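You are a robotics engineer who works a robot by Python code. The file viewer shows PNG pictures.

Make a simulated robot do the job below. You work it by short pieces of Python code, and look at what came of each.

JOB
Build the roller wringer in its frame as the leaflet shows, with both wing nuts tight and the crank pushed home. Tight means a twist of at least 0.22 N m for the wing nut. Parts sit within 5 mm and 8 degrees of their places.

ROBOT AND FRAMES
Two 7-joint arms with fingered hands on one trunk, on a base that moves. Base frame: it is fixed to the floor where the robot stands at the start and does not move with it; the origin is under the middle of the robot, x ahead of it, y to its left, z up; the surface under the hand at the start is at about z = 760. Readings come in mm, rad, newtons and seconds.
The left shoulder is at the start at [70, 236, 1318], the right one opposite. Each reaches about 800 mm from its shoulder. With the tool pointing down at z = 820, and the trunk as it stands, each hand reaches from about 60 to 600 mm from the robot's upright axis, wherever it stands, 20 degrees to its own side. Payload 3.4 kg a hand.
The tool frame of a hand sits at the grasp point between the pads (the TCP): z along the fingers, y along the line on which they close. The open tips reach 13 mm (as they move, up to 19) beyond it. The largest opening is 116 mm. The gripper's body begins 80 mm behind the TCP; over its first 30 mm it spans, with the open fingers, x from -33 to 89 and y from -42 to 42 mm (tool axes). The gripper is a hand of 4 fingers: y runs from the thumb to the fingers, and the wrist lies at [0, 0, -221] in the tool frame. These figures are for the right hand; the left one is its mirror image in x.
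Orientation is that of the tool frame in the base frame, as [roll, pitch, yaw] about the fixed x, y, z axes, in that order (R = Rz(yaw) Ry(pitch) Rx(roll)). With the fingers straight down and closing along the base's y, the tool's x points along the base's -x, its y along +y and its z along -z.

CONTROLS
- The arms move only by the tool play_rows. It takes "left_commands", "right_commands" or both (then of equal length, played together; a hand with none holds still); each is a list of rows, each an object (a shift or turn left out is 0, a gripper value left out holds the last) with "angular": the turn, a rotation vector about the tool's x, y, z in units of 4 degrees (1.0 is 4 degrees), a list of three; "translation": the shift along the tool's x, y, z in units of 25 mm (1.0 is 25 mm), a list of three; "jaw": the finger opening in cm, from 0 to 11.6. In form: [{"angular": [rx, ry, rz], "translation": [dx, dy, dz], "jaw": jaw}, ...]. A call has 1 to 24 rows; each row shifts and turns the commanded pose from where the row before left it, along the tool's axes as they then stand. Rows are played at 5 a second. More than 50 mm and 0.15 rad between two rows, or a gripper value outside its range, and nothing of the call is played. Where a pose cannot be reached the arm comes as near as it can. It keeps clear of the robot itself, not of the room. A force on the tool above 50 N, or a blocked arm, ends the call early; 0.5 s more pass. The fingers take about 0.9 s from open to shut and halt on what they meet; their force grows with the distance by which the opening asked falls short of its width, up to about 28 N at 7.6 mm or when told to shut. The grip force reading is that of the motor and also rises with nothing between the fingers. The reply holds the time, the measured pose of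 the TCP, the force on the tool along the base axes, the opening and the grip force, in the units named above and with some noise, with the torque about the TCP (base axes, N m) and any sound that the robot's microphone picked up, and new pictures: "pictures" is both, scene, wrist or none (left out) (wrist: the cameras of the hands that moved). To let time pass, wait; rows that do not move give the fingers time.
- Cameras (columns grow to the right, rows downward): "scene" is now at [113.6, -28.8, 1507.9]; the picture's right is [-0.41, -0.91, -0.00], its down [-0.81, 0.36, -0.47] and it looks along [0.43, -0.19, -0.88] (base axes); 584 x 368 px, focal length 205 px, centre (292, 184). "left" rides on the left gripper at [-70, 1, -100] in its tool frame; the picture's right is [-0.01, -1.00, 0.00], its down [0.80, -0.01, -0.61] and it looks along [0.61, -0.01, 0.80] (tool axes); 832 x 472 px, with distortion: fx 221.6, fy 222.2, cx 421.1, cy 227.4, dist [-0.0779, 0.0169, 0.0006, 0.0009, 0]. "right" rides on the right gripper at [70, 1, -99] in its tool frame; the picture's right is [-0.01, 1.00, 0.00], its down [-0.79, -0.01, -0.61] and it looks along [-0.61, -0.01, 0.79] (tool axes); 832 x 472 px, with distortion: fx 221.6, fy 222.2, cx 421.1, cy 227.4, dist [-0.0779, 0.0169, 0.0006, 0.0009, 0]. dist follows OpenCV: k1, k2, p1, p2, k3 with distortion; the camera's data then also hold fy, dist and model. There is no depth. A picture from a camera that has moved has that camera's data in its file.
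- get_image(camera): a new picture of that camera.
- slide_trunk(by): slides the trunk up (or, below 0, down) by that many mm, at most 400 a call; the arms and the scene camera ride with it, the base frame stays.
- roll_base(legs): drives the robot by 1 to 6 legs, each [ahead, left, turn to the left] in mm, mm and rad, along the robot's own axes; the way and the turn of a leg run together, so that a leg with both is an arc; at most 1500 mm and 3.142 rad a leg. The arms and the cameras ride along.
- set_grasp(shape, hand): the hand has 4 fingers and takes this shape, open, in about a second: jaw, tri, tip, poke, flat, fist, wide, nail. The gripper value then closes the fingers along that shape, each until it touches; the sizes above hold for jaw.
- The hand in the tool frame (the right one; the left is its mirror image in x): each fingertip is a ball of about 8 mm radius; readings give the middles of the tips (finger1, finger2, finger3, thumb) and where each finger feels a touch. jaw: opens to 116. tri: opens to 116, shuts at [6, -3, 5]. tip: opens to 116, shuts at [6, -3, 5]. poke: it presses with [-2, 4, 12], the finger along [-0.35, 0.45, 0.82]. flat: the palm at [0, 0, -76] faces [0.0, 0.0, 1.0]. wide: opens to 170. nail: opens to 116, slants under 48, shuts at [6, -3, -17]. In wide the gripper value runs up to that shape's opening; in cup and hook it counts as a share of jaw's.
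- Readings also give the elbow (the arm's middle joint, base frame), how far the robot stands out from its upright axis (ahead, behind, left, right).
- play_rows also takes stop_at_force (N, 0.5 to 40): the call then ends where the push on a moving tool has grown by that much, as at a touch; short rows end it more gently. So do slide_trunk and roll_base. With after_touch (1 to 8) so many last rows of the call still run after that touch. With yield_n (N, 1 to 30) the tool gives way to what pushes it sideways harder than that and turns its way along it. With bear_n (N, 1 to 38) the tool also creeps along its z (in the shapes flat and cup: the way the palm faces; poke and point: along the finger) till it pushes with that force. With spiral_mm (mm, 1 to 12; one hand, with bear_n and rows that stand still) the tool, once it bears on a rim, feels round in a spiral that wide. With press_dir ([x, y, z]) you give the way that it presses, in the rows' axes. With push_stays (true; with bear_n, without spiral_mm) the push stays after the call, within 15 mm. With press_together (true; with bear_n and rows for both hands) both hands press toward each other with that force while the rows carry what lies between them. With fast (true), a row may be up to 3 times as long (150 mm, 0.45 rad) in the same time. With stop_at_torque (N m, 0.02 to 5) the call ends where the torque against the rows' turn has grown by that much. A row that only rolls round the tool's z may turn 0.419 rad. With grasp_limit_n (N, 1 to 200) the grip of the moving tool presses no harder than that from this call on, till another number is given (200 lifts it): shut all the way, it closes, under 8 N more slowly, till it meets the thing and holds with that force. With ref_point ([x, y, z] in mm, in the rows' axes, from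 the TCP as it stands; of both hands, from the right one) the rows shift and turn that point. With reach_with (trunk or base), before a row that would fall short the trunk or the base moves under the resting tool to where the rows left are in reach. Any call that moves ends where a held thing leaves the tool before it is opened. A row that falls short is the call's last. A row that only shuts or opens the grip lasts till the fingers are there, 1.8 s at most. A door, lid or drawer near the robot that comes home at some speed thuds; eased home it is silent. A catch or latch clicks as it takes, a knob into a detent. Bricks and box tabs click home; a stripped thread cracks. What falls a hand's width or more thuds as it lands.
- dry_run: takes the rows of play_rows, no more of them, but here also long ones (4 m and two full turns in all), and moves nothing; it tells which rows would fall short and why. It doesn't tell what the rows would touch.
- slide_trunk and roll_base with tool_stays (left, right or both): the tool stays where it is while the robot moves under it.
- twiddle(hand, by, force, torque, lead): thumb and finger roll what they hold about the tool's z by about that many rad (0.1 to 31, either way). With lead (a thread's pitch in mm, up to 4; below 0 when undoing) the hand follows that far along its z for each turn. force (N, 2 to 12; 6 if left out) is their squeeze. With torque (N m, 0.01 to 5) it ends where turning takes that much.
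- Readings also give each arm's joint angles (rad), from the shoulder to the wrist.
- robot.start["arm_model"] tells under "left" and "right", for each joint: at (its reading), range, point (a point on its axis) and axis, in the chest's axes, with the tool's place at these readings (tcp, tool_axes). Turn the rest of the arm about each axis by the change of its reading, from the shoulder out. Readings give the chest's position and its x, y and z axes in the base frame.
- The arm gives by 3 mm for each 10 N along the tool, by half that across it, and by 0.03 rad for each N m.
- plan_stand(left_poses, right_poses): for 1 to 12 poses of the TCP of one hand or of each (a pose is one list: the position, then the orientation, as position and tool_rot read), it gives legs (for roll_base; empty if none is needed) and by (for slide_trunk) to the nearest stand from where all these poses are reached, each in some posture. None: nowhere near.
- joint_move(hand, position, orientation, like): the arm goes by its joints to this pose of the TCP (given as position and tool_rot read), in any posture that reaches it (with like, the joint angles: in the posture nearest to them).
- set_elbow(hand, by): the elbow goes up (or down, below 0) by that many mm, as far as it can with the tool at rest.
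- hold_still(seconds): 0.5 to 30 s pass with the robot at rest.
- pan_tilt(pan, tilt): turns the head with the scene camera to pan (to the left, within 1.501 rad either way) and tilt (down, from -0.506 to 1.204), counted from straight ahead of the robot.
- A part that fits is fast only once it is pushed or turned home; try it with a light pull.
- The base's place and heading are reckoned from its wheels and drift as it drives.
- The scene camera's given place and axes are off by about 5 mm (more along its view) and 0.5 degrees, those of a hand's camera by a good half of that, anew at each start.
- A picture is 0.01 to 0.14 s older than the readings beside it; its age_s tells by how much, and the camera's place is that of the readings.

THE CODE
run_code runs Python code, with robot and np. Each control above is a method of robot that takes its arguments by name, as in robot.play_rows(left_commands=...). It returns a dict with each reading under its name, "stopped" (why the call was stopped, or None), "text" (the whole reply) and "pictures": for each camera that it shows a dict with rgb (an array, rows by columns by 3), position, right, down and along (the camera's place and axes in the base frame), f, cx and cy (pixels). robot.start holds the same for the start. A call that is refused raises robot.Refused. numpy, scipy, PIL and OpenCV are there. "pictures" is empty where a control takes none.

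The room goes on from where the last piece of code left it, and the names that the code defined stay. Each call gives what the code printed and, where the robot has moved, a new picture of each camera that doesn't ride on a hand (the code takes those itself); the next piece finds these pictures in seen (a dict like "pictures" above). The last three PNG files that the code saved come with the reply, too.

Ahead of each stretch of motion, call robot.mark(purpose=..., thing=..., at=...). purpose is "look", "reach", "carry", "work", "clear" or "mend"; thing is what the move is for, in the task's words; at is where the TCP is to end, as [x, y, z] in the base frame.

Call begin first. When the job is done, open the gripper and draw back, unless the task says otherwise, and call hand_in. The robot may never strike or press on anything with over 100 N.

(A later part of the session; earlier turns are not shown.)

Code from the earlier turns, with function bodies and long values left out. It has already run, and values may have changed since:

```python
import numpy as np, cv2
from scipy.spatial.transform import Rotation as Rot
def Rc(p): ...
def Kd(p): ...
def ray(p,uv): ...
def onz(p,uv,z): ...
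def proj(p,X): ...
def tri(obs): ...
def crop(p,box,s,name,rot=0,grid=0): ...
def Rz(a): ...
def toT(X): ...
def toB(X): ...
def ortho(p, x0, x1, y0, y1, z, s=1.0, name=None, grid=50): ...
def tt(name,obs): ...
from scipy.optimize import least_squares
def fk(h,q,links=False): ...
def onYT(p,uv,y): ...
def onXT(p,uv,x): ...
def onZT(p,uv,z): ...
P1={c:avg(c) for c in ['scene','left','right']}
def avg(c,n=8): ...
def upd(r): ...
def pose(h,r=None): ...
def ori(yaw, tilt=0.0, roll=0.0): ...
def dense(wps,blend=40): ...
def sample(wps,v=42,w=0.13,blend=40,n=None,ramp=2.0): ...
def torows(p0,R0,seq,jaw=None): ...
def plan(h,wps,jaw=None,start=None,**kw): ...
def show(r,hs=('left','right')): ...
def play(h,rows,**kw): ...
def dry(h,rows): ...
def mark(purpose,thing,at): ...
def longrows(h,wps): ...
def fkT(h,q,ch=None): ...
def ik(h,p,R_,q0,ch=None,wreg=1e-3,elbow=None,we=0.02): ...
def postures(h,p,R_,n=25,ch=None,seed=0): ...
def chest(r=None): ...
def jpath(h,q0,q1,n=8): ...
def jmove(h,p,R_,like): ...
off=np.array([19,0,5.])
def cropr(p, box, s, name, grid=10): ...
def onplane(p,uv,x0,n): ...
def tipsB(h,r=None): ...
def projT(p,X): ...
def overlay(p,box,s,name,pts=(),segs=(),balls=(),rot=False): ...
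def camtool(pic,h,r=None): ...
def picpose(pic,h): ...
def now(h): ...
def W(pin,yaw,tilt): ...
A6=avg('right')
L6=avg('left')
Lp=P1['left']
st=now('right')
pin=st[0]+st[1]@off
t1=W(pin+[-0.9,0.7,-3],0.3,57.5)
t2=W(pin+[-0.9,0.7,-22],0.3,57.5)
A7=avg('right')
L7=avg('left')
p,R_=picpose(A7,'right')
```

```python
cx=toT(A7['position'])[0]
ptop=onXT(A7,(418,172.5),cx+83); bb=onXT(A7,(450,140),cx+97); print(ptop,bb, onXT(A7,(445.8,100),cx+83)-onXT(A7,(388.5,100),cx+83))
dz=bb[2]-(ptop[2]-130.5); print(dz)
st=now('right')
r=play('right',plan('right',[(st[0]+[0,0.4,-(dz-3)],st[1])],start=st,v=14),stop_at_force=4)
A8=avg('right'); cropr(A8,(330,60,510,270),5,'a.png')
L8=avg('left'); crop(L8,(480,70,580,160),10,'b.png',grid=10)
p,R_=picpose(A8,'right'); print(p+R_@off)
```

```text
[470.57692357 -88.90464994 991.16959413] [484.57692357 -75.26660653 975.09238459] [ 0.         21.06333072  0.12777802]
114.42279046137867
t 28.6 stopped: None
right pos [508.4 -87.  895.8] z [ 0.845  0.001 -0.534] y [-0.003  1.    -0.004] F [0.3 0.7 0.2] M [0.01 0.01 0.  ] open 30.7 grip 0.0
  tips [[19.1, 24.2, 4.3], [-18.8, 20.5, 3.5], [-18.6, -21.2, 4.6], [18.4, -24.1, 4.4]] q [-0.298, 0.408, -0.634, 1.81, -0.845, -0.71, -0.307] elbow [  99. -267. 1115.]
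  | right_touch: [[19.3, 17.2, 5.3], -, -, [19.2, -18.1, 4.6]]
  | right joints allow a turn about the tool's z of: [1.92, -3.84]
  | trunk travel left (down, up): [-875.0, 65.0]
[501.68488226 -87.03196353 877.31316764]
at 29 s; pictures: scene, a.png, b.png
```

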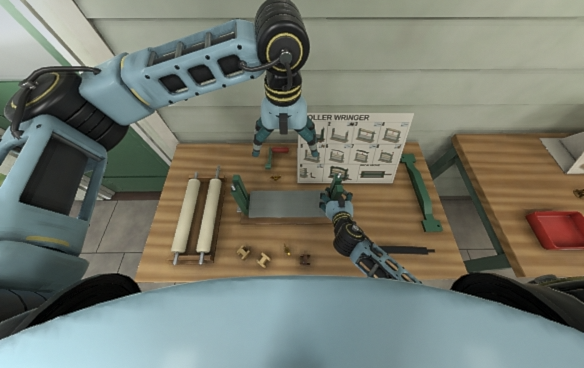

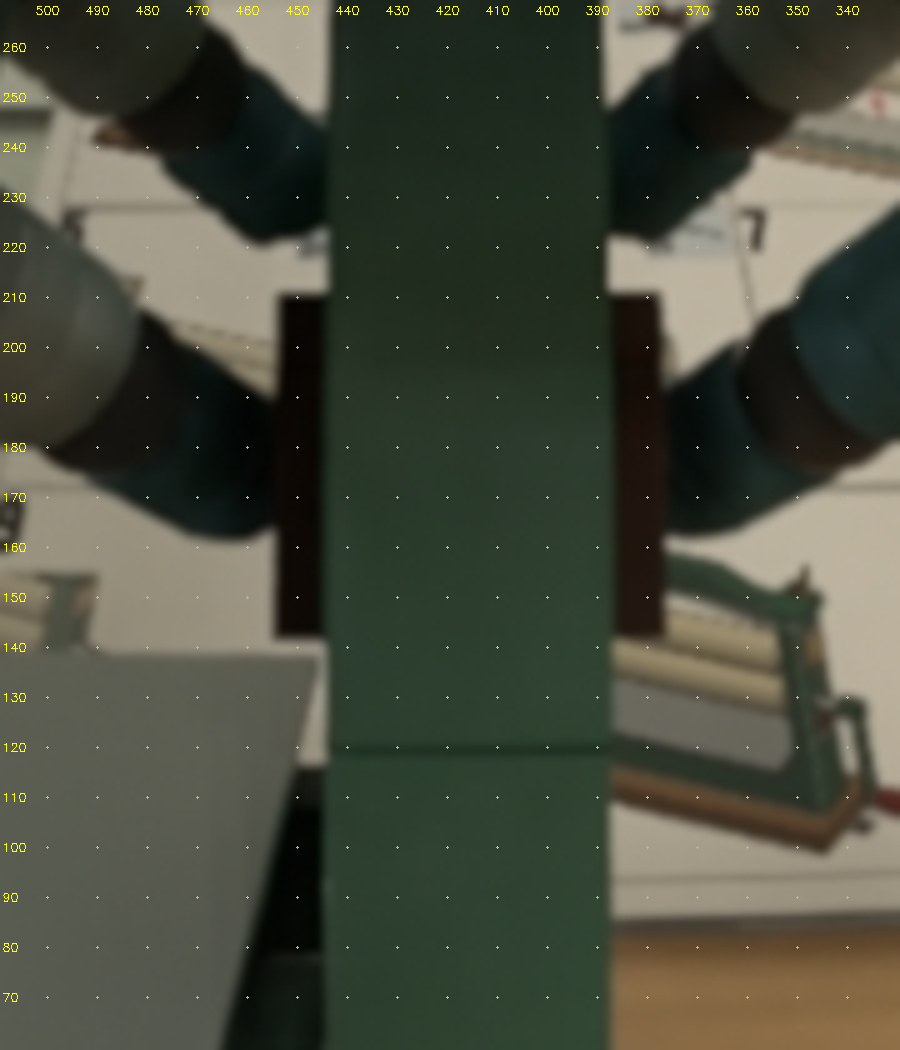

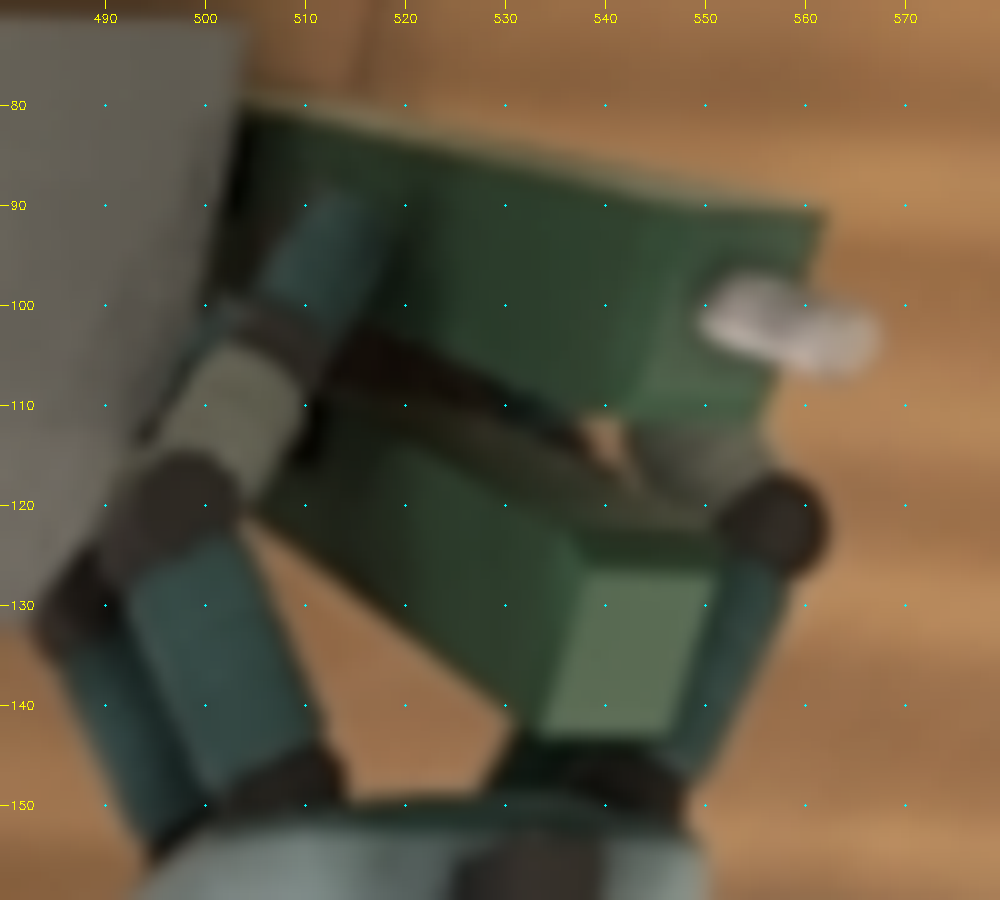

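```python
cx=toT(A8['position'])[0]
seam=onXT(A8,(418,119.7),cx+83.5); bb=onXT(A8,(450,142),cx+97.3); print(seam,bb)
dz=min(bb[2]-seam[2],5)
st=now('right')
r=play('right',plan('right',[(st[0]+[0,0,-dz],st[1])],start=st,n=2)+[{'jaw':5.0}],stop_at_force=4)
A9=avg('right'); cropr(A9,(330,60,510,270),5,'a.png')
cx=toT(A9['position'])[0]; print(picpose(A9,'right')[0])
```

```text
[469.87981747 -87.72073416 858.83247878] [483.67981747 -74.14372516 863.04864168]
t 30.0 stopped: None
right pos [508.6 -88.6 890.9] z [ 0.845  0.001 -0.534] y [-0.003  1.    -0.004] F [ 0.1 -0.9 -0.2] M [ 0.03 -0.01 -0.02] open 50.2 grip 0.0
  tips [[18.9, 33.5, 3.7], [-18.5, 32.6, 4.2], [-18.1, -32.7, 4.8], [18.7, -34.2, 4.9]] q [-0.297, 0.403, -0.634, 1.791, -0.859, -0.698, -0.295] elbow [  95. -267. 1115.]
  | right joints allow a turn about the tool's z of: [1.92, -3.84]
  | trunk travel left (down, up): [-875.0, 65.0]
[507.99582496 -87.52900421 892.55363768]
at 30 s; pictures: scene, a.png
```

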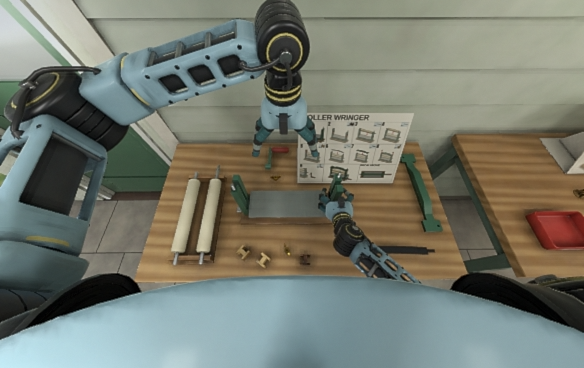

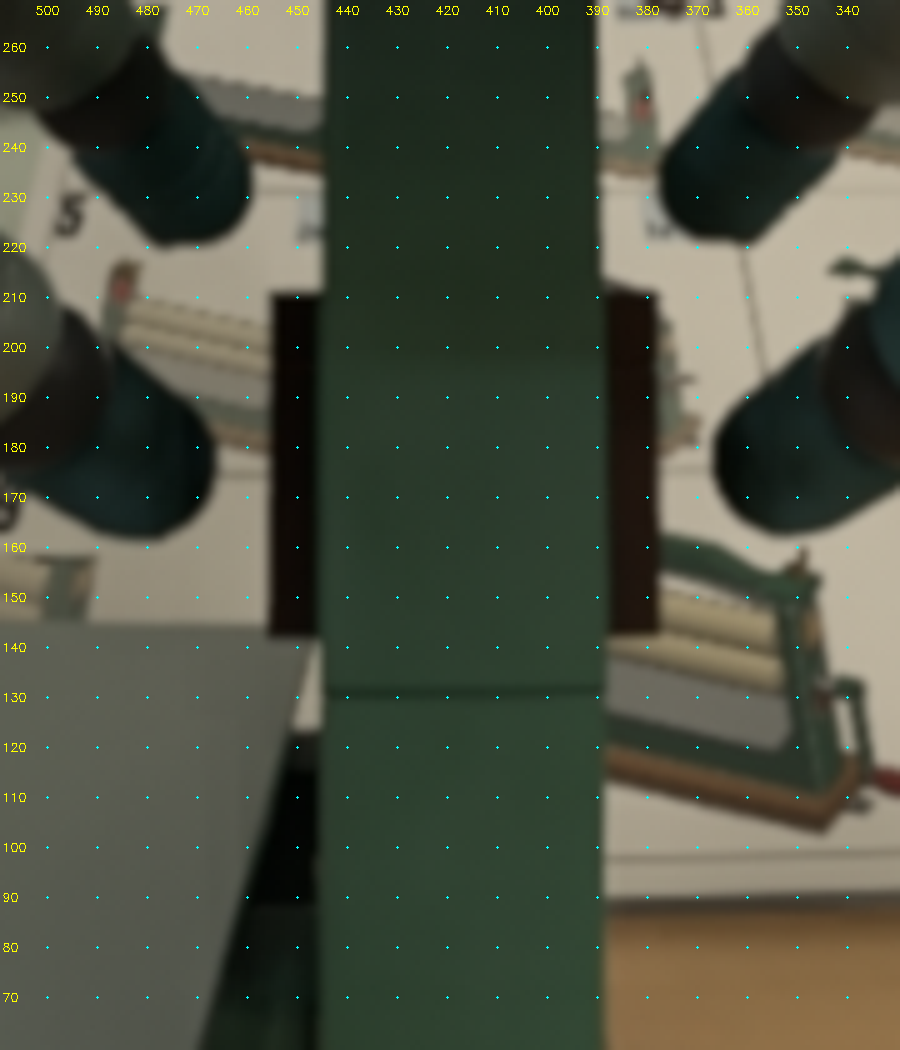

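```python
mark('clear','dark bearing block',[415,-88,910])
st=now('right')
r=play('right',plan('right',[(np.array([415,-88,912.]),ori(0,55))],start=st))
c,Rch=chest(); ch2=(c+[0,90,0],Rch)
q0=np.array(r['right_joint angles'])
B1=np.array([302.,15,774]); pm,Rm_=W(B1+[0,-10,55],90,55)
q1,e=ik('right',pm,Rm_,np.array([-0.3,0.5,-0.6,1.6,-1.6,0.7,-0.1]),ch2); print(q1.round(2),e)
for t in np.linspace(0,1,9):
    p,R_,pts=fkT('right',(1-t)*q0+t*q1,ch2); print((p+R_@off).round(),R_[:,2].round(2),'knuckle',(p+R_@[19,-73,-30]).round(),'cam',(p+R_@[89,0,-100]).round())
for nm,(p,R_) in [('Ltop',W([501,245,1050],0,57)),('Lbot',W([501,245,872],0,57))]:
    print(nm); postures('right',p,R_,16,ch2)
```

```text
t 31.5 stopped: None
right pos [415.4 -88.8 910.6] z [ 0.821  0.007 -0.57 ] y [-0.008  1.     0.   ] F [ 0.1 -0.3  0.2] M [ 0.01 -0.01  0.  ] open 49.9 grip 0.1
  tips [[18.9, 33.5, 3.7], [-18.5, 32.6, 4.2], [-18.1, -32.7, 4.8], [19.3, -33.1, 5.4]] q [-0.579, 0.497, -0.642, 2.035, -0.991, -0.775, -0.232] elbow [  34. -290. 1149.]
  | right joints allow a turn about the tool's z of: [2.443, -3.142]
  | trunk travel left (down, up): [-875.0, 65.0]
[-0.44  0.74 -0.41  1.67 -1.43  0.9  -0.33] 0.00013456682611628782
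[408.   2. 892.] [ 0.82  0.   -0.57] knuckle [379. -71. 912.] cam [281.   2. 894.]
[422.  18. 892.] [ 0.85  0.16 -0.51] knuckle [406. -59. 911.] cam [298.  -6. 885.]
[427.  33. 889.] [ 0.83  0.32 -0.46] knuckle [426. -45. 909.] cam [311. -15. 876.]
[422.  46. 884.] [ 0.76  0.47 -0.44] knuckle [436. -31. 904.] cam [319. -24. 868.]
[410.  54. 875.] [ 0.66  0.6  -0.44] knuckle [438. -19. 897.] cam [323. -36. 859.]
[390.  55. 863.] [ 0.53  0.71 -0.46] knuckle [432. -10. 888.] cam [322. -51. 850.]
[364.  47. 850.] [ 0.37  0.79 -0.5 ] knuckle [419.  -7. 875.] cam [318. -70. 843.]
[334.  31. 838.] [ 0.19  0.82 -0.54] knuckle [399. -11. 862.] cam [311. -93. 836.]
[302.   5. 829.] [ 0.    0.82 -0.57] knuckle [375. -24. 849.] cam [ 302. -121.  832.]
Ltop
   [-0.05 -0.25 -0.99  1.76 -0.97 -1.29 -0.67] elbow [ 151.    5. 1109.] margin 0.15
   [ 0.3  -0.07 -1.23  1.76 -0.67 -1.56 -0.42] elbow [ 240.  -39. 1113.] margin 0.33
   [ 0.35 -0.05 -1.27  1.76 -0.62 -1.59 -0.38] elbow [ 252.  -43. 1117.] margin 0.35
   [-0.27 -0.4  -0.87  1.76 -1.14 -1.09 -0.8 ] elbow [ 102.   42. 1129.] margin 0.0
   [ 1.36 -0.13 -2.01  1.76 -2.75  1.7  -2.62] elbow [ 410.  -24. 1302.] margin 0.11
   [ 1.4  -0.15 -2.03  1.76 -2.71  1.68 -2.58] elbow [ 411.  -19. 1312.] margin 0.15
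   [ 1.52 -0.21 -2.11  1.76 -2.59  1.63 -2.48] elbow [ 411.   -3. 1341.] margin 0.19
Lbot
   [ 0.25 -0.11 -1.31  1.15 -0.82 -1.18  0.03] elbow [ 225.  -27. 1110.] margin 0.29
   [-0.18 -0.4  -0.65  1.15 -1.48 -0.75 -0.19] elbow [ 128.   38. 1123.] margin 0.0
   [ 0.6  -0.1  -1.78  1.15  2.77  1.35 -2.83] elbow [ 298.  -29. 1143.] margin 0.09
   [ 1.03 -0.34 -2.4   1.15 -2.86  1.37 -2.39] elbow [ 353.   26. 1220.] margin 0.0
   [ 1.03 -0.34 -2.4   1.15 -2.86  1.37 -2.39] elbow [ 353.   26. 1220.] margin 0.0
   [ 1.06 -0.38 -2.46  1.15 -2.79  1.36 -2.35] elbow [ 355.   34. 1229.] margin 0.02
at 31 s; pictures: scene
```

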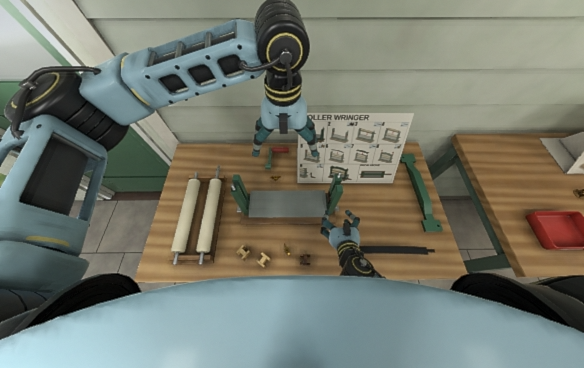

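```python
mark('reach','second dark bearing block',W(B1,90,55)[0])
r=upd(robot.roll_base(legs=[[0,110,0]])); show(r,()); print(r['robot x, y, heading'],chest()[0])
pm,Rm_=W(B1+[0,-12,50],90,55)
q1,e=ik('right',pm,Rm_,np.array([-0.3,0.7,-0.55,1.6,-1.35,0.8,-0.3])); print(q1.round(2),e)
r=jmove('right',pm,Rm_,q1)
A1b=avg('right'); cropr(A1b,(330,20,520,270),4,'a.png')
L1b=avg('left'); ortho(L1b,250,650,-150,570,760,2.3,'b.png')
print(picpose(A1b,'right'))
```

```text
t 33.5 stopped: None
  | trunk travel left (down, up): [-876.0, 64.0]
[142.3, 122.7, -0.412] [  82.51355314  168.40859108 1368.2       ]
[-0.4   0.83 -0.48  1.62 -1.29  0.87 -0.42] 1.961415181134068e-05
t 35.7 stopped: None
right pos [301.    9.2 843.9] z [-0.002  0.819 -0.574] y [-1.    -0.001  0.001] F [ 0.4 -0.8  0. ] M [0.01 0.03 0.  ] open 49.9 grip 0.0
  tips [[18.9, 33.5, 3.7], [-18.5, 32.6, 4.2], [-18.1, -32.7, 4.8], [19.3, -33.1, 5.4]] q [-0.391, 0.848, -0.515, 1.627, -1.26, 0.84, -0.433] elbow [ 103. -263. 1181.]
  | trunk travel left (down, up): [-876.0, 64.0]
(array([301.24099087,   8.83698576, 843.29916481]), array([[-2.47384868e-03, -9.99996872e-01, -3.68880617e-04],
       [-5.73163549e-01,  1.11564776e-03,  8.19440237e-01],
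       [-8.19437262e-01,  2.23860008e-03, -5.73164516e-01]]))
at 36 s; pictures: scene, a.png, b.png
```

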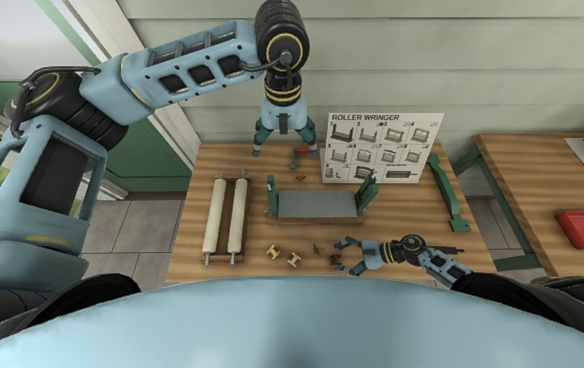

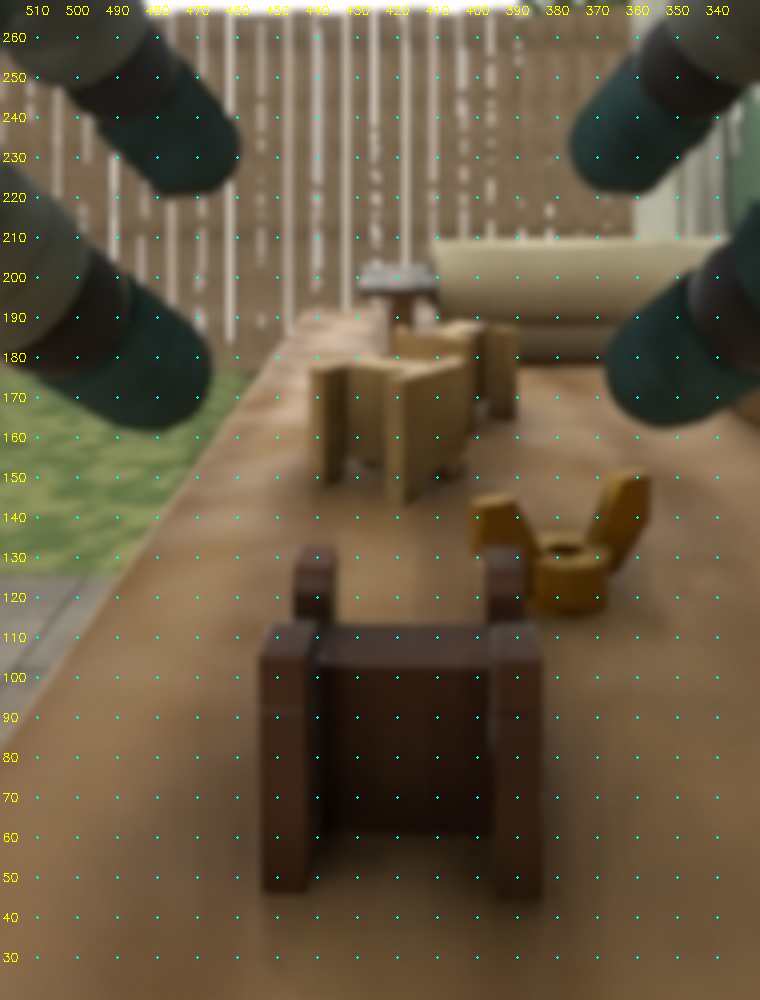

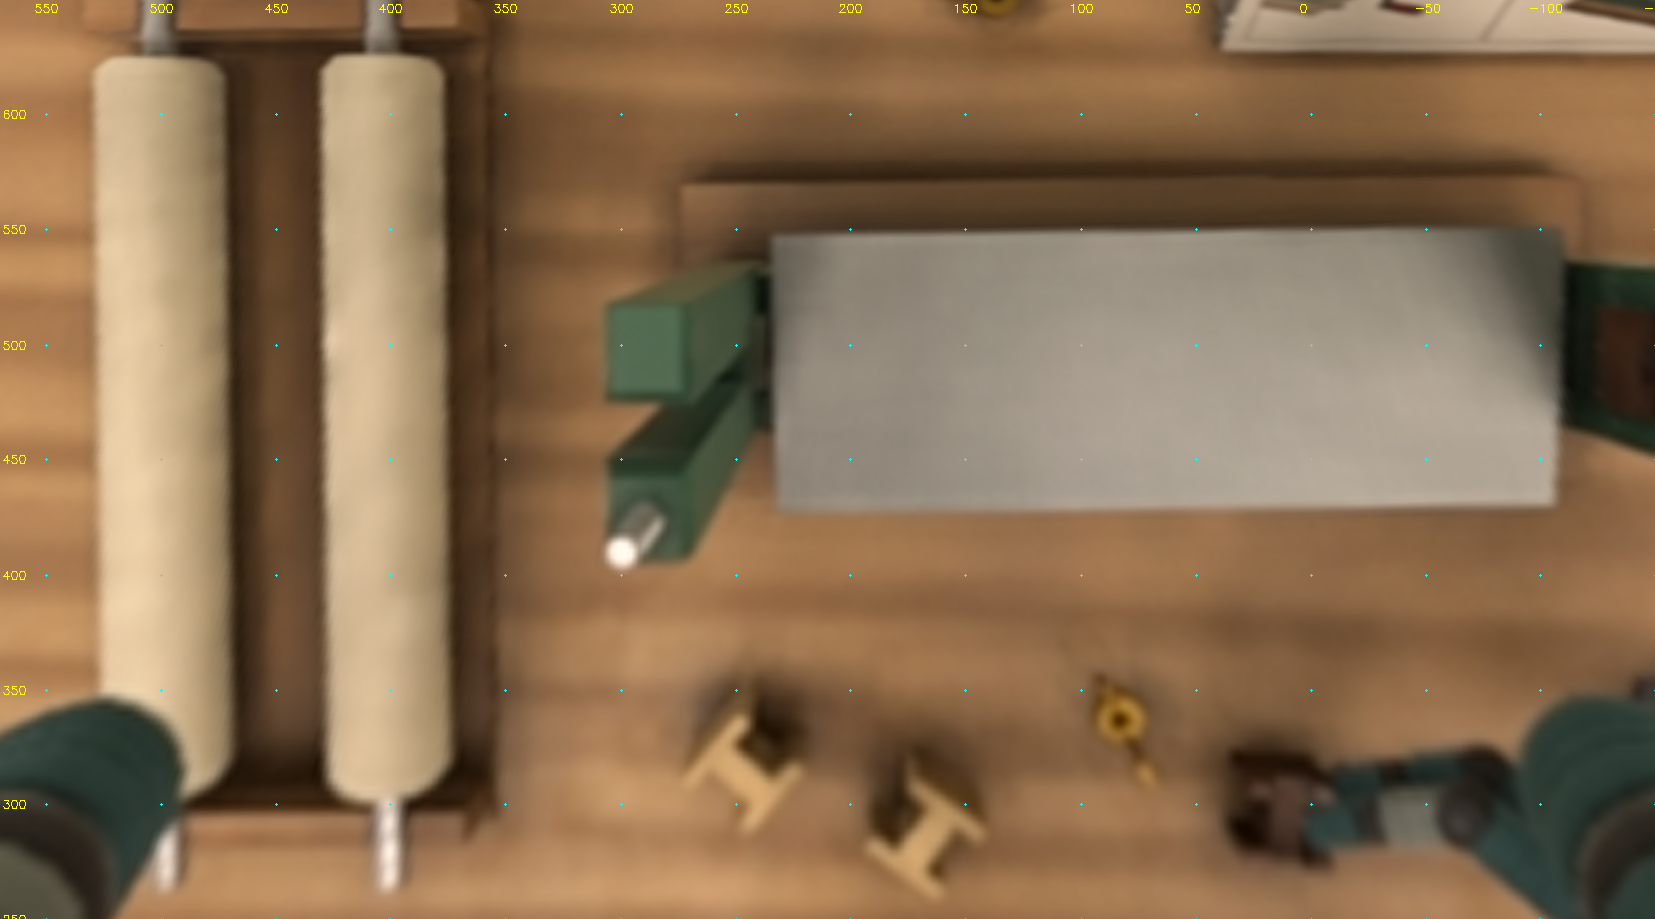

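```python
a,b=onZT(A1b,(454,46.5),760),onZT(A1b,(384,44.3),760); print(a,b,np.linalg.norm(a-b))
ang=np.degrees(np.arctan2(*(b-a)[1::-1])); print(ang)
n=np.cross([0,0,1],(b-a)/np.linalg.norm(b-a)); ctr=(a+b)/2+17*n; print(ctr, onZT(A1b,(418,60.8),760)+6*n)
e1,e2=onZT(A1b,(441,132.5),789.5),onZT(A1b,(393,132),789.5); print((e1+e2)/2)
yaw=90+ang; B1=np.array([ctr[0],ctr[1],774.])
st=now('right')
# the fingers' middle shows about 1 mm to the camera's right of its axis
tgt=W(B1-1.0*n,yaw,55)
r=play('right',plan('right',[W(B1-2*n+[0,0,15],yaw,55),tgt],start=st,jaw=4.8,v=16,blend=10))
A3b=avg('right'); cropr(A3b,(330,100,510,270),5,'a.png'); print(picpose(A3b,'right')[0]+tgt[1]@off)
```

```text
[284.27320597  -5.38155676 760.        ] [318.37398416  -7.41732824 760.        ] 34.16149058864131
-3.416427684070531
[302.33666899  10.57034481 760.        ] [302.50162116  10.69283777 760.        ]
[303.32582342  28.97566211 789.5       ]
t 37.3 stopped: None
right pos [303.1  16.5 791.4] z [ 0.043  0.818 -0.574] y [-0.999  0.054  0.003] F [ 0.2  0.6 -0.1] M [-0.01 -0.01 -0.01] open 48.6 grip 0.1
  tips [[18.8, 32.2, 3.8], [-18.9, 32.0, 4.8], [-18.5, -32.3, 5.1], [19.4, -31.4, 5.0]] q [-0.318, 0.688, -0.548, 1.381, -1.248, 0.848, -0.564] elbow [ 104. -230. 1153.]
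  | right joints allow a turn about the tool's z of: [4.712, -2.443]
  | trunk travel left (down, up): [-876.0, 64.0]
[302.99865237   9.4532346  773.13912686]
at 37 s; pictures: scene, a.png
```

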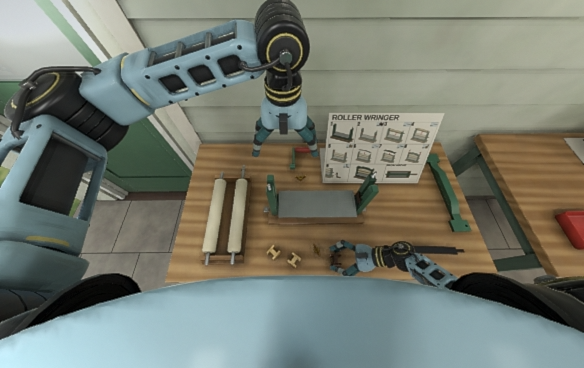

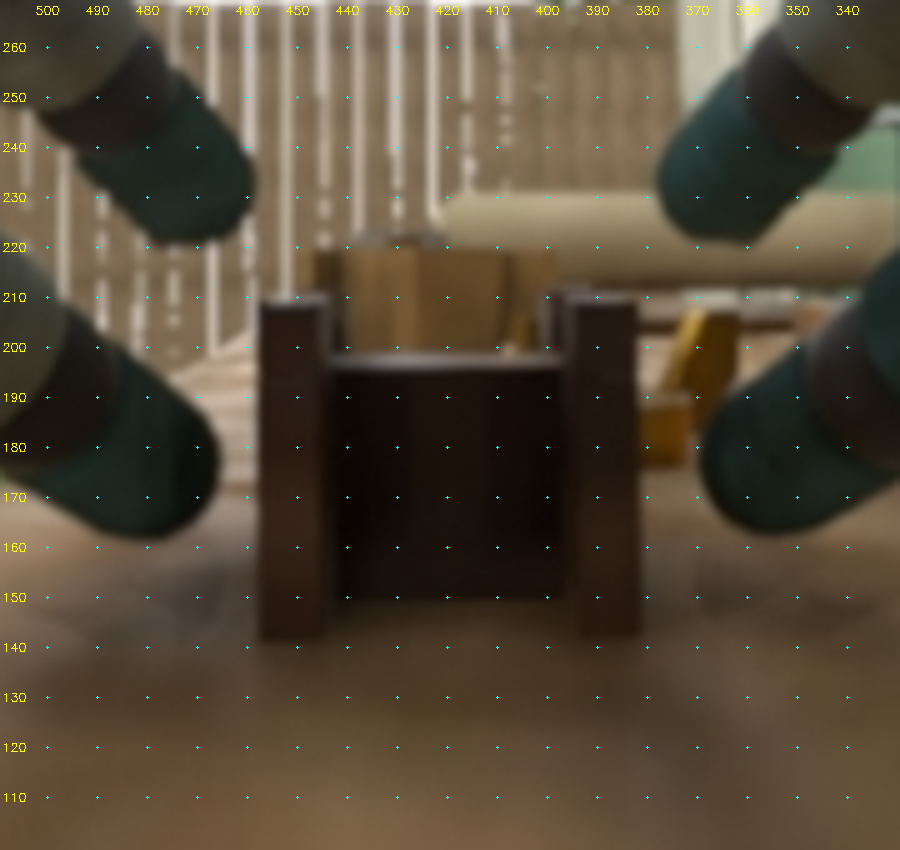

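```python
r=play('right',[{'jaw':3.17}])
A4b=avg('right'); cropr(A4b,(330,100,510,270),5,'a.png')
```

```text
t 39.0 stopped: None
right pos [303.1  16.5 791.4] z [ 0.044  0.817 -0.574] y [-0.998  0.056  0.003] F [0.3 0.1 0.8] M [-0.01 -0.03 -0.02] open 29.5 grip 1.2
  tips [[18.9, 24.2, 4.8], [-19.2, 17.5, 3.9], [-18.7, -18.3, 3.3], [18.4, -24.1, 5.2]] q [-0.318, 0.689, -0.548, 1.382, -1.25, 0.845, -0.562] elbow [ 104. -230. 1153.]
  | left_mean force: [0.03, -0.14, -0.15]
  | right_mean force: [0.09, -0.08, 0.18]
  | right_touch: [[19.1, 17.6, 5.0], -, -, [18.6, -16.7, 5.5]]
  | right joints allow a turn about the tool's z of: [4.712, -2.443]
  | trunk travel left (down, up): [-876.0, 64.0]
at 39 s; pictures: scene, a.png
```

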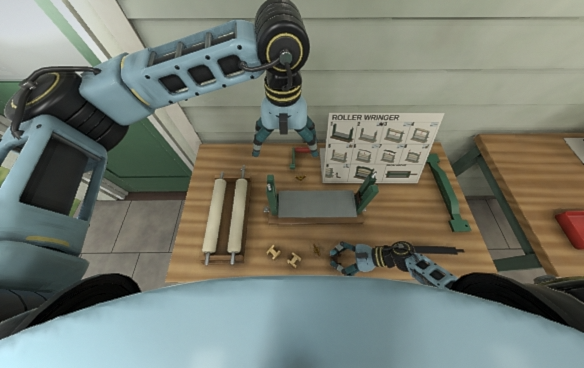

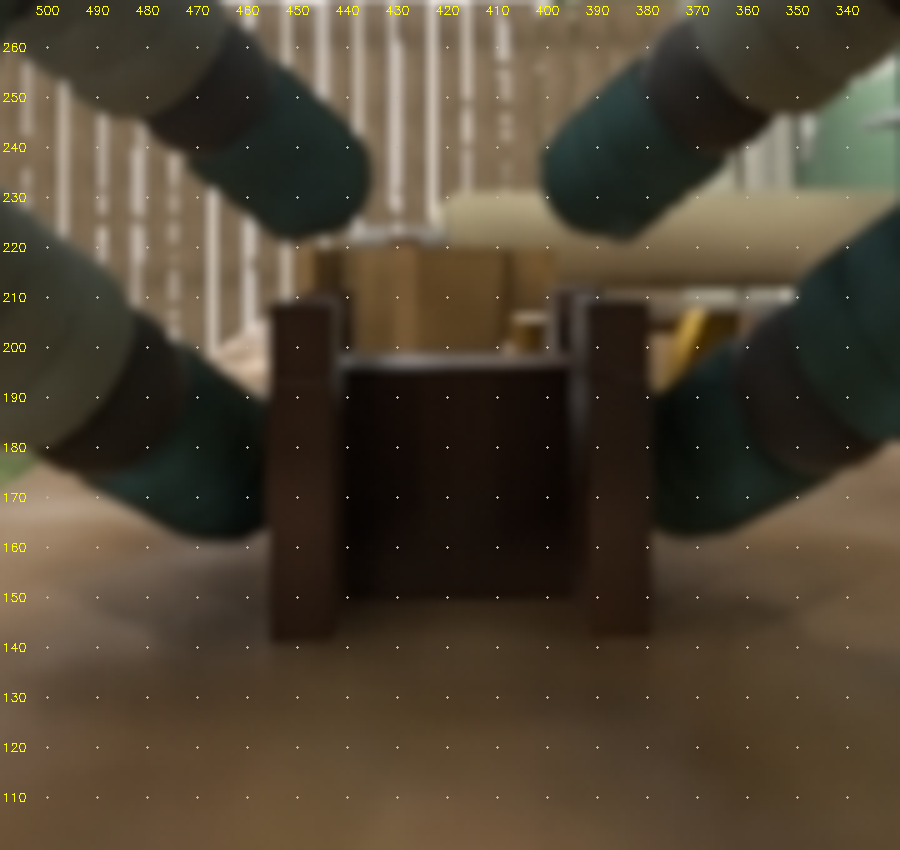

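```python
for uv,z in [((0,0),0)]: pass
print(now('left')[0])
st=now('right'); q0=np.array(r['right_joint angles'])
pl,Rl=W([305,25,850],80,55); qa,e=ik('right',pl,Rl,q0); print(qa.round(2))
ph,Rh=W([499,243,1050],0.5,56)
q1,e=ik('right',ph,Rh,np.array([0.3,-0.05,-1.25,1.75,-0.65,-1.55,-0.4])); print(q1.round(2),e)
for t in np.linspace(0,1,11):
    p,R_,pts=fkT('right',(1-t)*qa+t*q1); print((p+R_@off).round(),R_[:,2].round(2),R_[:,1].round(2),'kn',(p+R_@[19,73,-30]).round(),'cam',(p+R_@[89,0,-100]).round())
wps=[W([320,60,900],75,55),W([440,220,1055],20,55),(ph,Rh)]
rows=plan('right',wps,start=st,blend=[80,50],v=38,w=.12); dry('right',rows)
wps2=wps+[W([499,243,872],0.5,56)]
rows=plan('right',wps2,start=st,blend=[80,50,1],v=42,w=.13); dry('right',rows)
```

```text
[ 490.37476584  187.77766858 1195.239943  ]
[-0.51  0.89 -0.48  1.81 -1.27  0.62 -0.28]
[ 0.3   0.01 -1.22  1.85 -0.62 -1.57 -0.44] 1.0704328668148378e-05
[305.  25. 850.] [ 0.14  0.81 -0.57] [-0.98  0.17  0.  ] kn [228.   9. 870.] cam [283. -99. 853.]
[364.  61. 864.] [ 0.36  0.79 -0.5 ] [-0.93  0.37 -0.08] kn [284.  61. 875.] cam [318. -56. 856.]
[417.  89. 883.] [ 0.54  0.72 -0.43] [-0.83  0.55 -0.12] kn [338. 104. 889.] cam [350. -16. 865.]
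[462. 111. 905.] [ 0.69  0.63 -0.36] [-0.7   0.7  -0.12] kn [387. 140. 909.] cam [377.  22. 879.]
[497. 130. 927.] [ 0.79  0.51 -0.33] [-0.57  0.82 -0.1 ] kn [428. 172. 932.] cam [399.  58. 896.]
[522. 148. 949.] [ 0.86  0.4  -0.32] [-0.44  0.9  -0.06] kn [460. 199. 956.] cam [413.  93. 916.]
[537. 166. 969.] [ 0.9   0.29 -0.34] [-0.31  0.95 -0.01] kn [482. 225. 980.] cam [420. 127. 939.]
[541. 186. 989.] [ 0.9   0.2  -0.38] [-0.21  0.98  0.02] kn [ 494.  250. 1004.] cam [420. 161. 964.]
[ 535.  206. 1009.] [ 0.89  0.12 -0.43] [-0.12  0.99  0.04] kn [ 496.  274. 1026.] cam [411. 192. 991.]
[ 521.  226. 1029.] [ 0.87  0.06 -0.5 ] [-0.05  1.    0.03] kn [ 487.  296. 1048.] cam [ 395.  219. 1020.]
[ 499.  243. 1050.] [ 0.83  0.01 -0.56] [-0.01  1.    0.  ] kn [ 469.  316. 1070.] cam [ 373.  242. 1051.]
17 rows: every row is in reach
right fingertips at the last pose, as now bent (base frame): [[564.0, 44.0, 1050.0], [579.0, 31.0, 1083.0], [565.0, -2.0, 1083.0], [545.0, 0.0, 1050.0]]
20 rows: every row is in reach
right fingertips at the last pose, as now bent (base frame): [[564.0, 43.0, 872.0], [580.0, 30.0, 905.0], [566.0, -3.0, 905.0], [545.0, -1.0, 872.0]]
at 39 s; pictures: scene
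```

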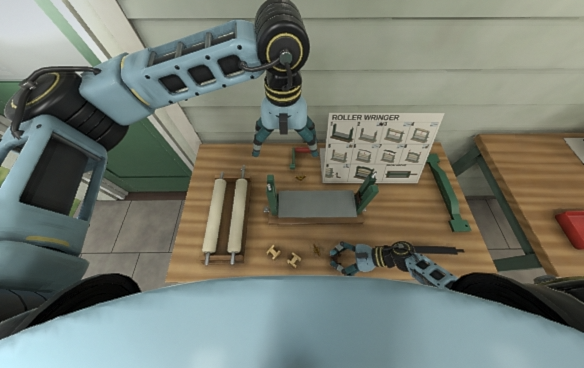

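```python
mark('carry','second dark bearing block',W([499,243,872],0.5,56)[0])
st=now('right')
wps=[W([310,35,870],82,55),W([420,205,1058],22,55),W([498,242.5,1058],0.5,55.5),W([498,242.5,1012],0.5,55.5)]
rows=plan('right',wps,start=st,blend=[50,50,14],v=36,w=.12); d=dry('right',rows)
for p,R_ in sample([st]+wps,blend=[50,50,14],v=36,w=.12): print((p+R_@off).round(),end=' ')
if 'every row' in d['text']:
    r=play('right',rows)
    A6b=avg('right'); cropr(A6b,(330,40,510,270),5,'a.png')
    L6b=avg('left'); crop(L6b,(335,70,425,170),11,'b.png',grid=10)
    p,R_=picpose(A6b,'right'); print(p+R_@off)
```

```text
19 rows: every row is in reach
right fingertips at the last pose, as now bent (base frame): [[563.0, 44.0, 1012.0], [578.0, 30.0, 1045.0], [564.0, -3.0, 1045.0], [544.0, 0.0, 1012.0]]
[304.  11. 782.] [305.  18. 807.] [308.  28. 840.] [316.  41. 870.] [322.  53. 889.] [331.  68. 907.] [343.  86. 928.] [355. 105. 948.] [367. 123. 969.] [379. 142. 989.] [ 391.  161. 1010.] [ 403.  179. 1029.] [ 414.  192. 1042.] [ 433.  209. 1054.] [ 458.  223. 1058.] [ 481.  235. 1058.] [ 498.  242. 1046.] [ 498.  242. 1021.] [ 498.  242. 1012.] t 44.2 stopped: None
right pos [ 504.   243.7 1030.3] z [ 0.826  0.007 -0.564] y [-0.008  1.     0.   ] F [-0.8 -0.5 -0.3] M [0.01 0.   0.  ] open 30.4 grip 0.1
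  tips [[18.8, 24.8, 4.1], [-19.1, 21.5, 4.5], [-18.9, -21.0, 4.5], [18.4, -24.1, 5.2]] q [0.25, 0.021, -1.232, 1.768, -0.67, -1.482, -0.374] elbow [ 226.  -46. 1106.]
  | right_touch: [[19.8, 18.1, 4.6], -, -, [20.1, -17.0, 4.9]]
  | right joints allow a turn about the tool's z of: [1.396, -3.84]
  | trunk travel left (down, up): [-876.0, 64.0]
[ 496.57277286  245.22481637 1011.89929112]
at 44 s; pictures: scene, a.png, b.png
```

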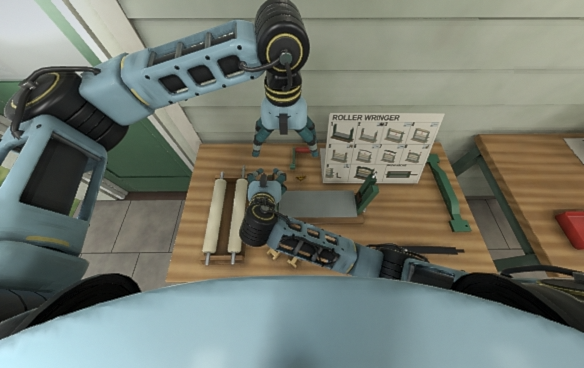

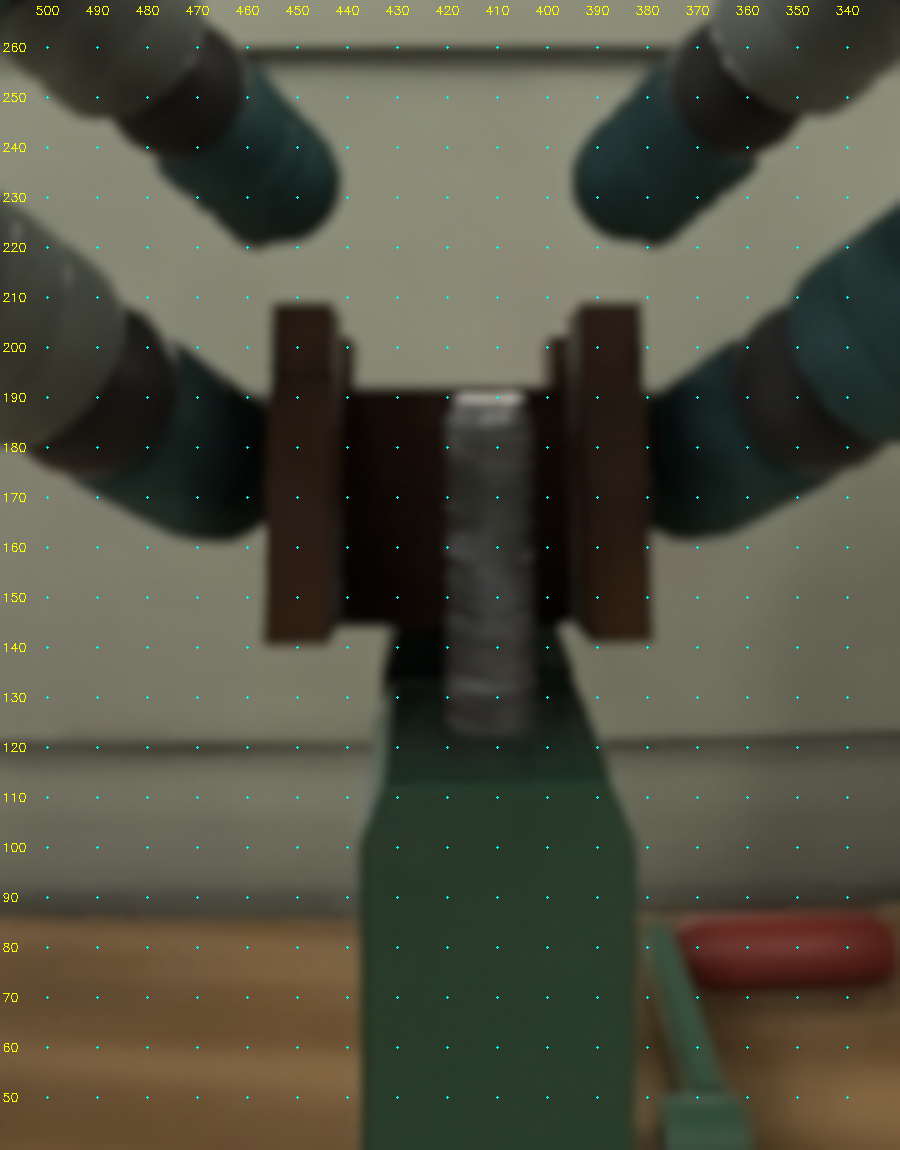

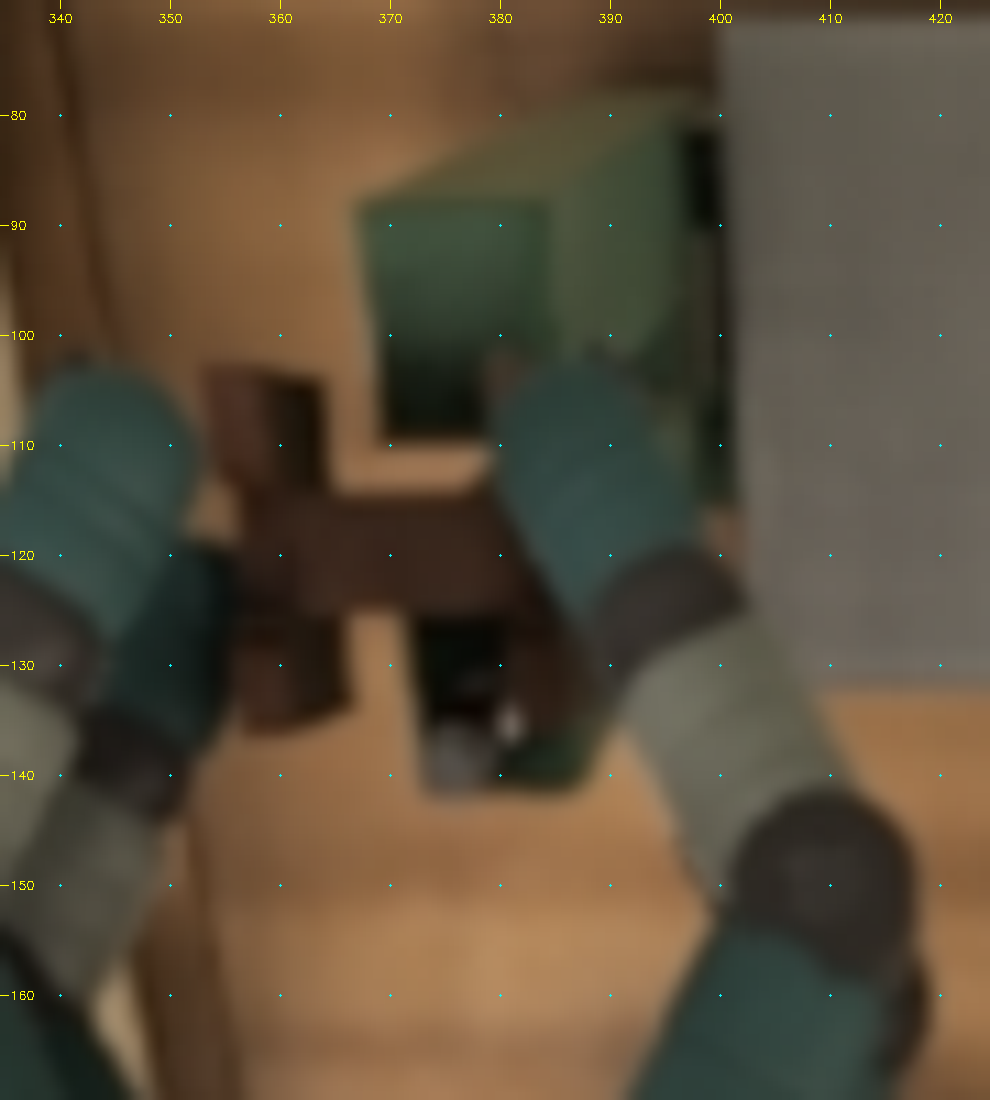

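```python
def fitpose(pic,model,uvs,x0,r0=(0,0,0),wr=0.0):
    model=np.array(model,float); uvs=np.array(uvs,float)
    def f(x): return np.r_[(projT(pic,model@Rot.from_rotvec(x[3:]).as_matrix().T+x[:3])-uvs).ravel(),wr*(x[3:]-np.array(r0))]
    s=least_squares(f,np.r_[x0,r0]); return s.x[:3],np.degrees(s.x[3:]),np.abs(s.fun).max()
M=[(-17,17,0),(-17,-17,0),(-17,17,29.5),(-17,-17,29.5),(17,11.5,29.5),(17,-11.5,29.5),(-6,0,23),(-6,0,0)]
print('now',fitpose(A6b,M,[(456.5,140.5),(379,141.5),(454.7,208.5),(381.3,208.5),(438.5,201.5),(400,202),(418,191.7),(418,144.7)],[500,245,997]))
print('on table',fitpose(A4b,M,[(455.5,141.3),(379.3,142),(455,208.5),(380,209),(438.5,211.5),(400,211.8),(418,196),(418,149.8)],[302,10,760]))
print('R hover',fitpose(A6,M,[(455,140),(377.3,140.7),(454.5,208.5),(378,209),(438.5,208.5),(397,209),(417,194.5),(416,147.3)],[502,-88,997]))
for pic,pts in [(A6b,[(437.5,80),(382.2,80),(410,113.5),(411.5,133.5)]),(A6,[(445,80),(389,80),(418,112),(418,134)])]:
    cx=toT(pic['position'])[0]
    for d in (82,83,84,85):
        a,b,c=[onXT(pic,uv,cx+d) for uv in pts[:3]]; e=onXT(pic,pts[3],cx+d+21.5); print(d,(a-b)[1].round(2),((a+b)/2).round(1),c.round(1),e.round(1))
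print('left cam: web',onZT(L6b,(370,114.3),1020.5),onZT(L6b,(370,125.3),1021.5))
print('flange bottom',onZT(L6b,(364,104),995),onZT(L6b,(366.5,134),1000))
print('post',onZT(L6b,(367,88),991),onZT(L6b,(373,142.3),991),onZT(L6b,(369.5,110),987))
```

```text
now (array([496.02930532, 244.2269807 , 994.76520468]), array([0.17984022, 8.60716256, 0.71685396]), np.float64(0.9095457514755481))
on table (array([304.18471488,  10.14576568, 759.80113711]), array([ 0.62430522, -0.15763359, 87.33023973]), np.float64(0.7209164839056825))
R hover (array([501.41780647, -88.95467127, 995.53223693]), array([-0.19024451,  2.26083864, -0.21632671]), np.float64(1.3746192674907434))
82 20.48 [463.8 241.5 979.7] [463.8 241.5 992.3] [485.3 241.2 991.9]
83 20.73 [464.8 241.4 979.1] [464.8 241.4 991.9] [486.3 241.1 991.5]
84 20.98 [465.8 241.4 978.5] [465.8 241.4 991.4] [487.3 241.1 991.1]
85 21.23 [466.8 241.3 977.8] [466.8 241.4 991. ] [488.3 241.1 990.8]
82 20.9 [470.1 -88.  978.4] [470.1 -87.7 990.7] [491.6 -88.1 990.8]
83 21.15 [471.1 -88.1 977.8] [471.1 -87.7 990.2] [492.6 -88.1 990.4]
84 21.41 [472.1 -88.1 977.2] [472.1 -87.7 989.7] [493.6 -88.1 990. ]
85 21.66 [473.1 -88.1 976.5] [473.1 -87.7 989.2] [494.6 -88.2 989.7]
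left cam: web [ 511.48654324  248.43443496 1020.5       ] [ 499.72661582  249.56517781 1021.5       ]
flange bottom [518.78012564 259.88460725 995.        ] [ 484.38586813  259.95558129 1000.        ]
post [535.69746787 255.05346055 991.        ] [471.18571535 254.61119205 991.        ] [510.6922883  255.60049503 987.        ]
at 44 s; pictures: none, as the robot has not moved
```

```python
st=now('right'); pin=st[0]+st[1]@off
t1=W(pin+[-0.4,-2.7,0.5],0.3,63); t2=W(pin+[-0.4,-2.7,-20],0.3,63); t3=W(pin+[-0.4,-2.7,-136],0.3,63)
dry('right',torows(*st,[t1,t2,t3]))
r=play('right',plan('right',[t1,t2],start=st,v=5,w=.045,blend=1),stop_at_force=3)
A7b=avg('right'); cropr(A7b,(330,60,510,270),5,'a.png')
L7b=avg('left'); crop(L7b,(335,70,425,170),11,'b.png',grid=10)
p,R_=picpose(A7b,'right'); print(p+R_@off)
```

```text
3 rows: every row is in reach
right fingertips at the last pose, as now bent (base frame): [[561.0, 42.0, 877.0], [575.0, 33.0, 911.0], [558.0, -8.0, 911.0], [542.0, -3.0, 876.0]]
t 46.4 stopped: None
right pos [ 500.5  242.5 1012.1] z [ 0.892  0.006 -0.453] y [-0.008  1.    -0.003] F [ 0.3 -0.1 -0.3] M [-0.04 -0.03 -0.01] open 30.5 grip 0.9
  tips [[18.8, 24.8, 4.1], [-19.1, 21.5, 4.5], [-18.9, -21.0, 4.5], [18.4, -24.1, 5.2]] q [0.236, 0.056, -1.307, 1.688, -0.826, -1.408, -0.225] elbow [ 219.  -57. 1100.]
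  | right_touch: [[18.5, 18.0, 3.6], -, -, [19.6, -17.6, 4.6]]
  | right joints allow a turn about the tool's z of: [2.443, -3.84]
  | trunk travel left (down, up): [-876.0, 64.0]
[495.91880598 243.8311244  993.48018488]
at 46 s; pictures: scene, a.png, b.png
```

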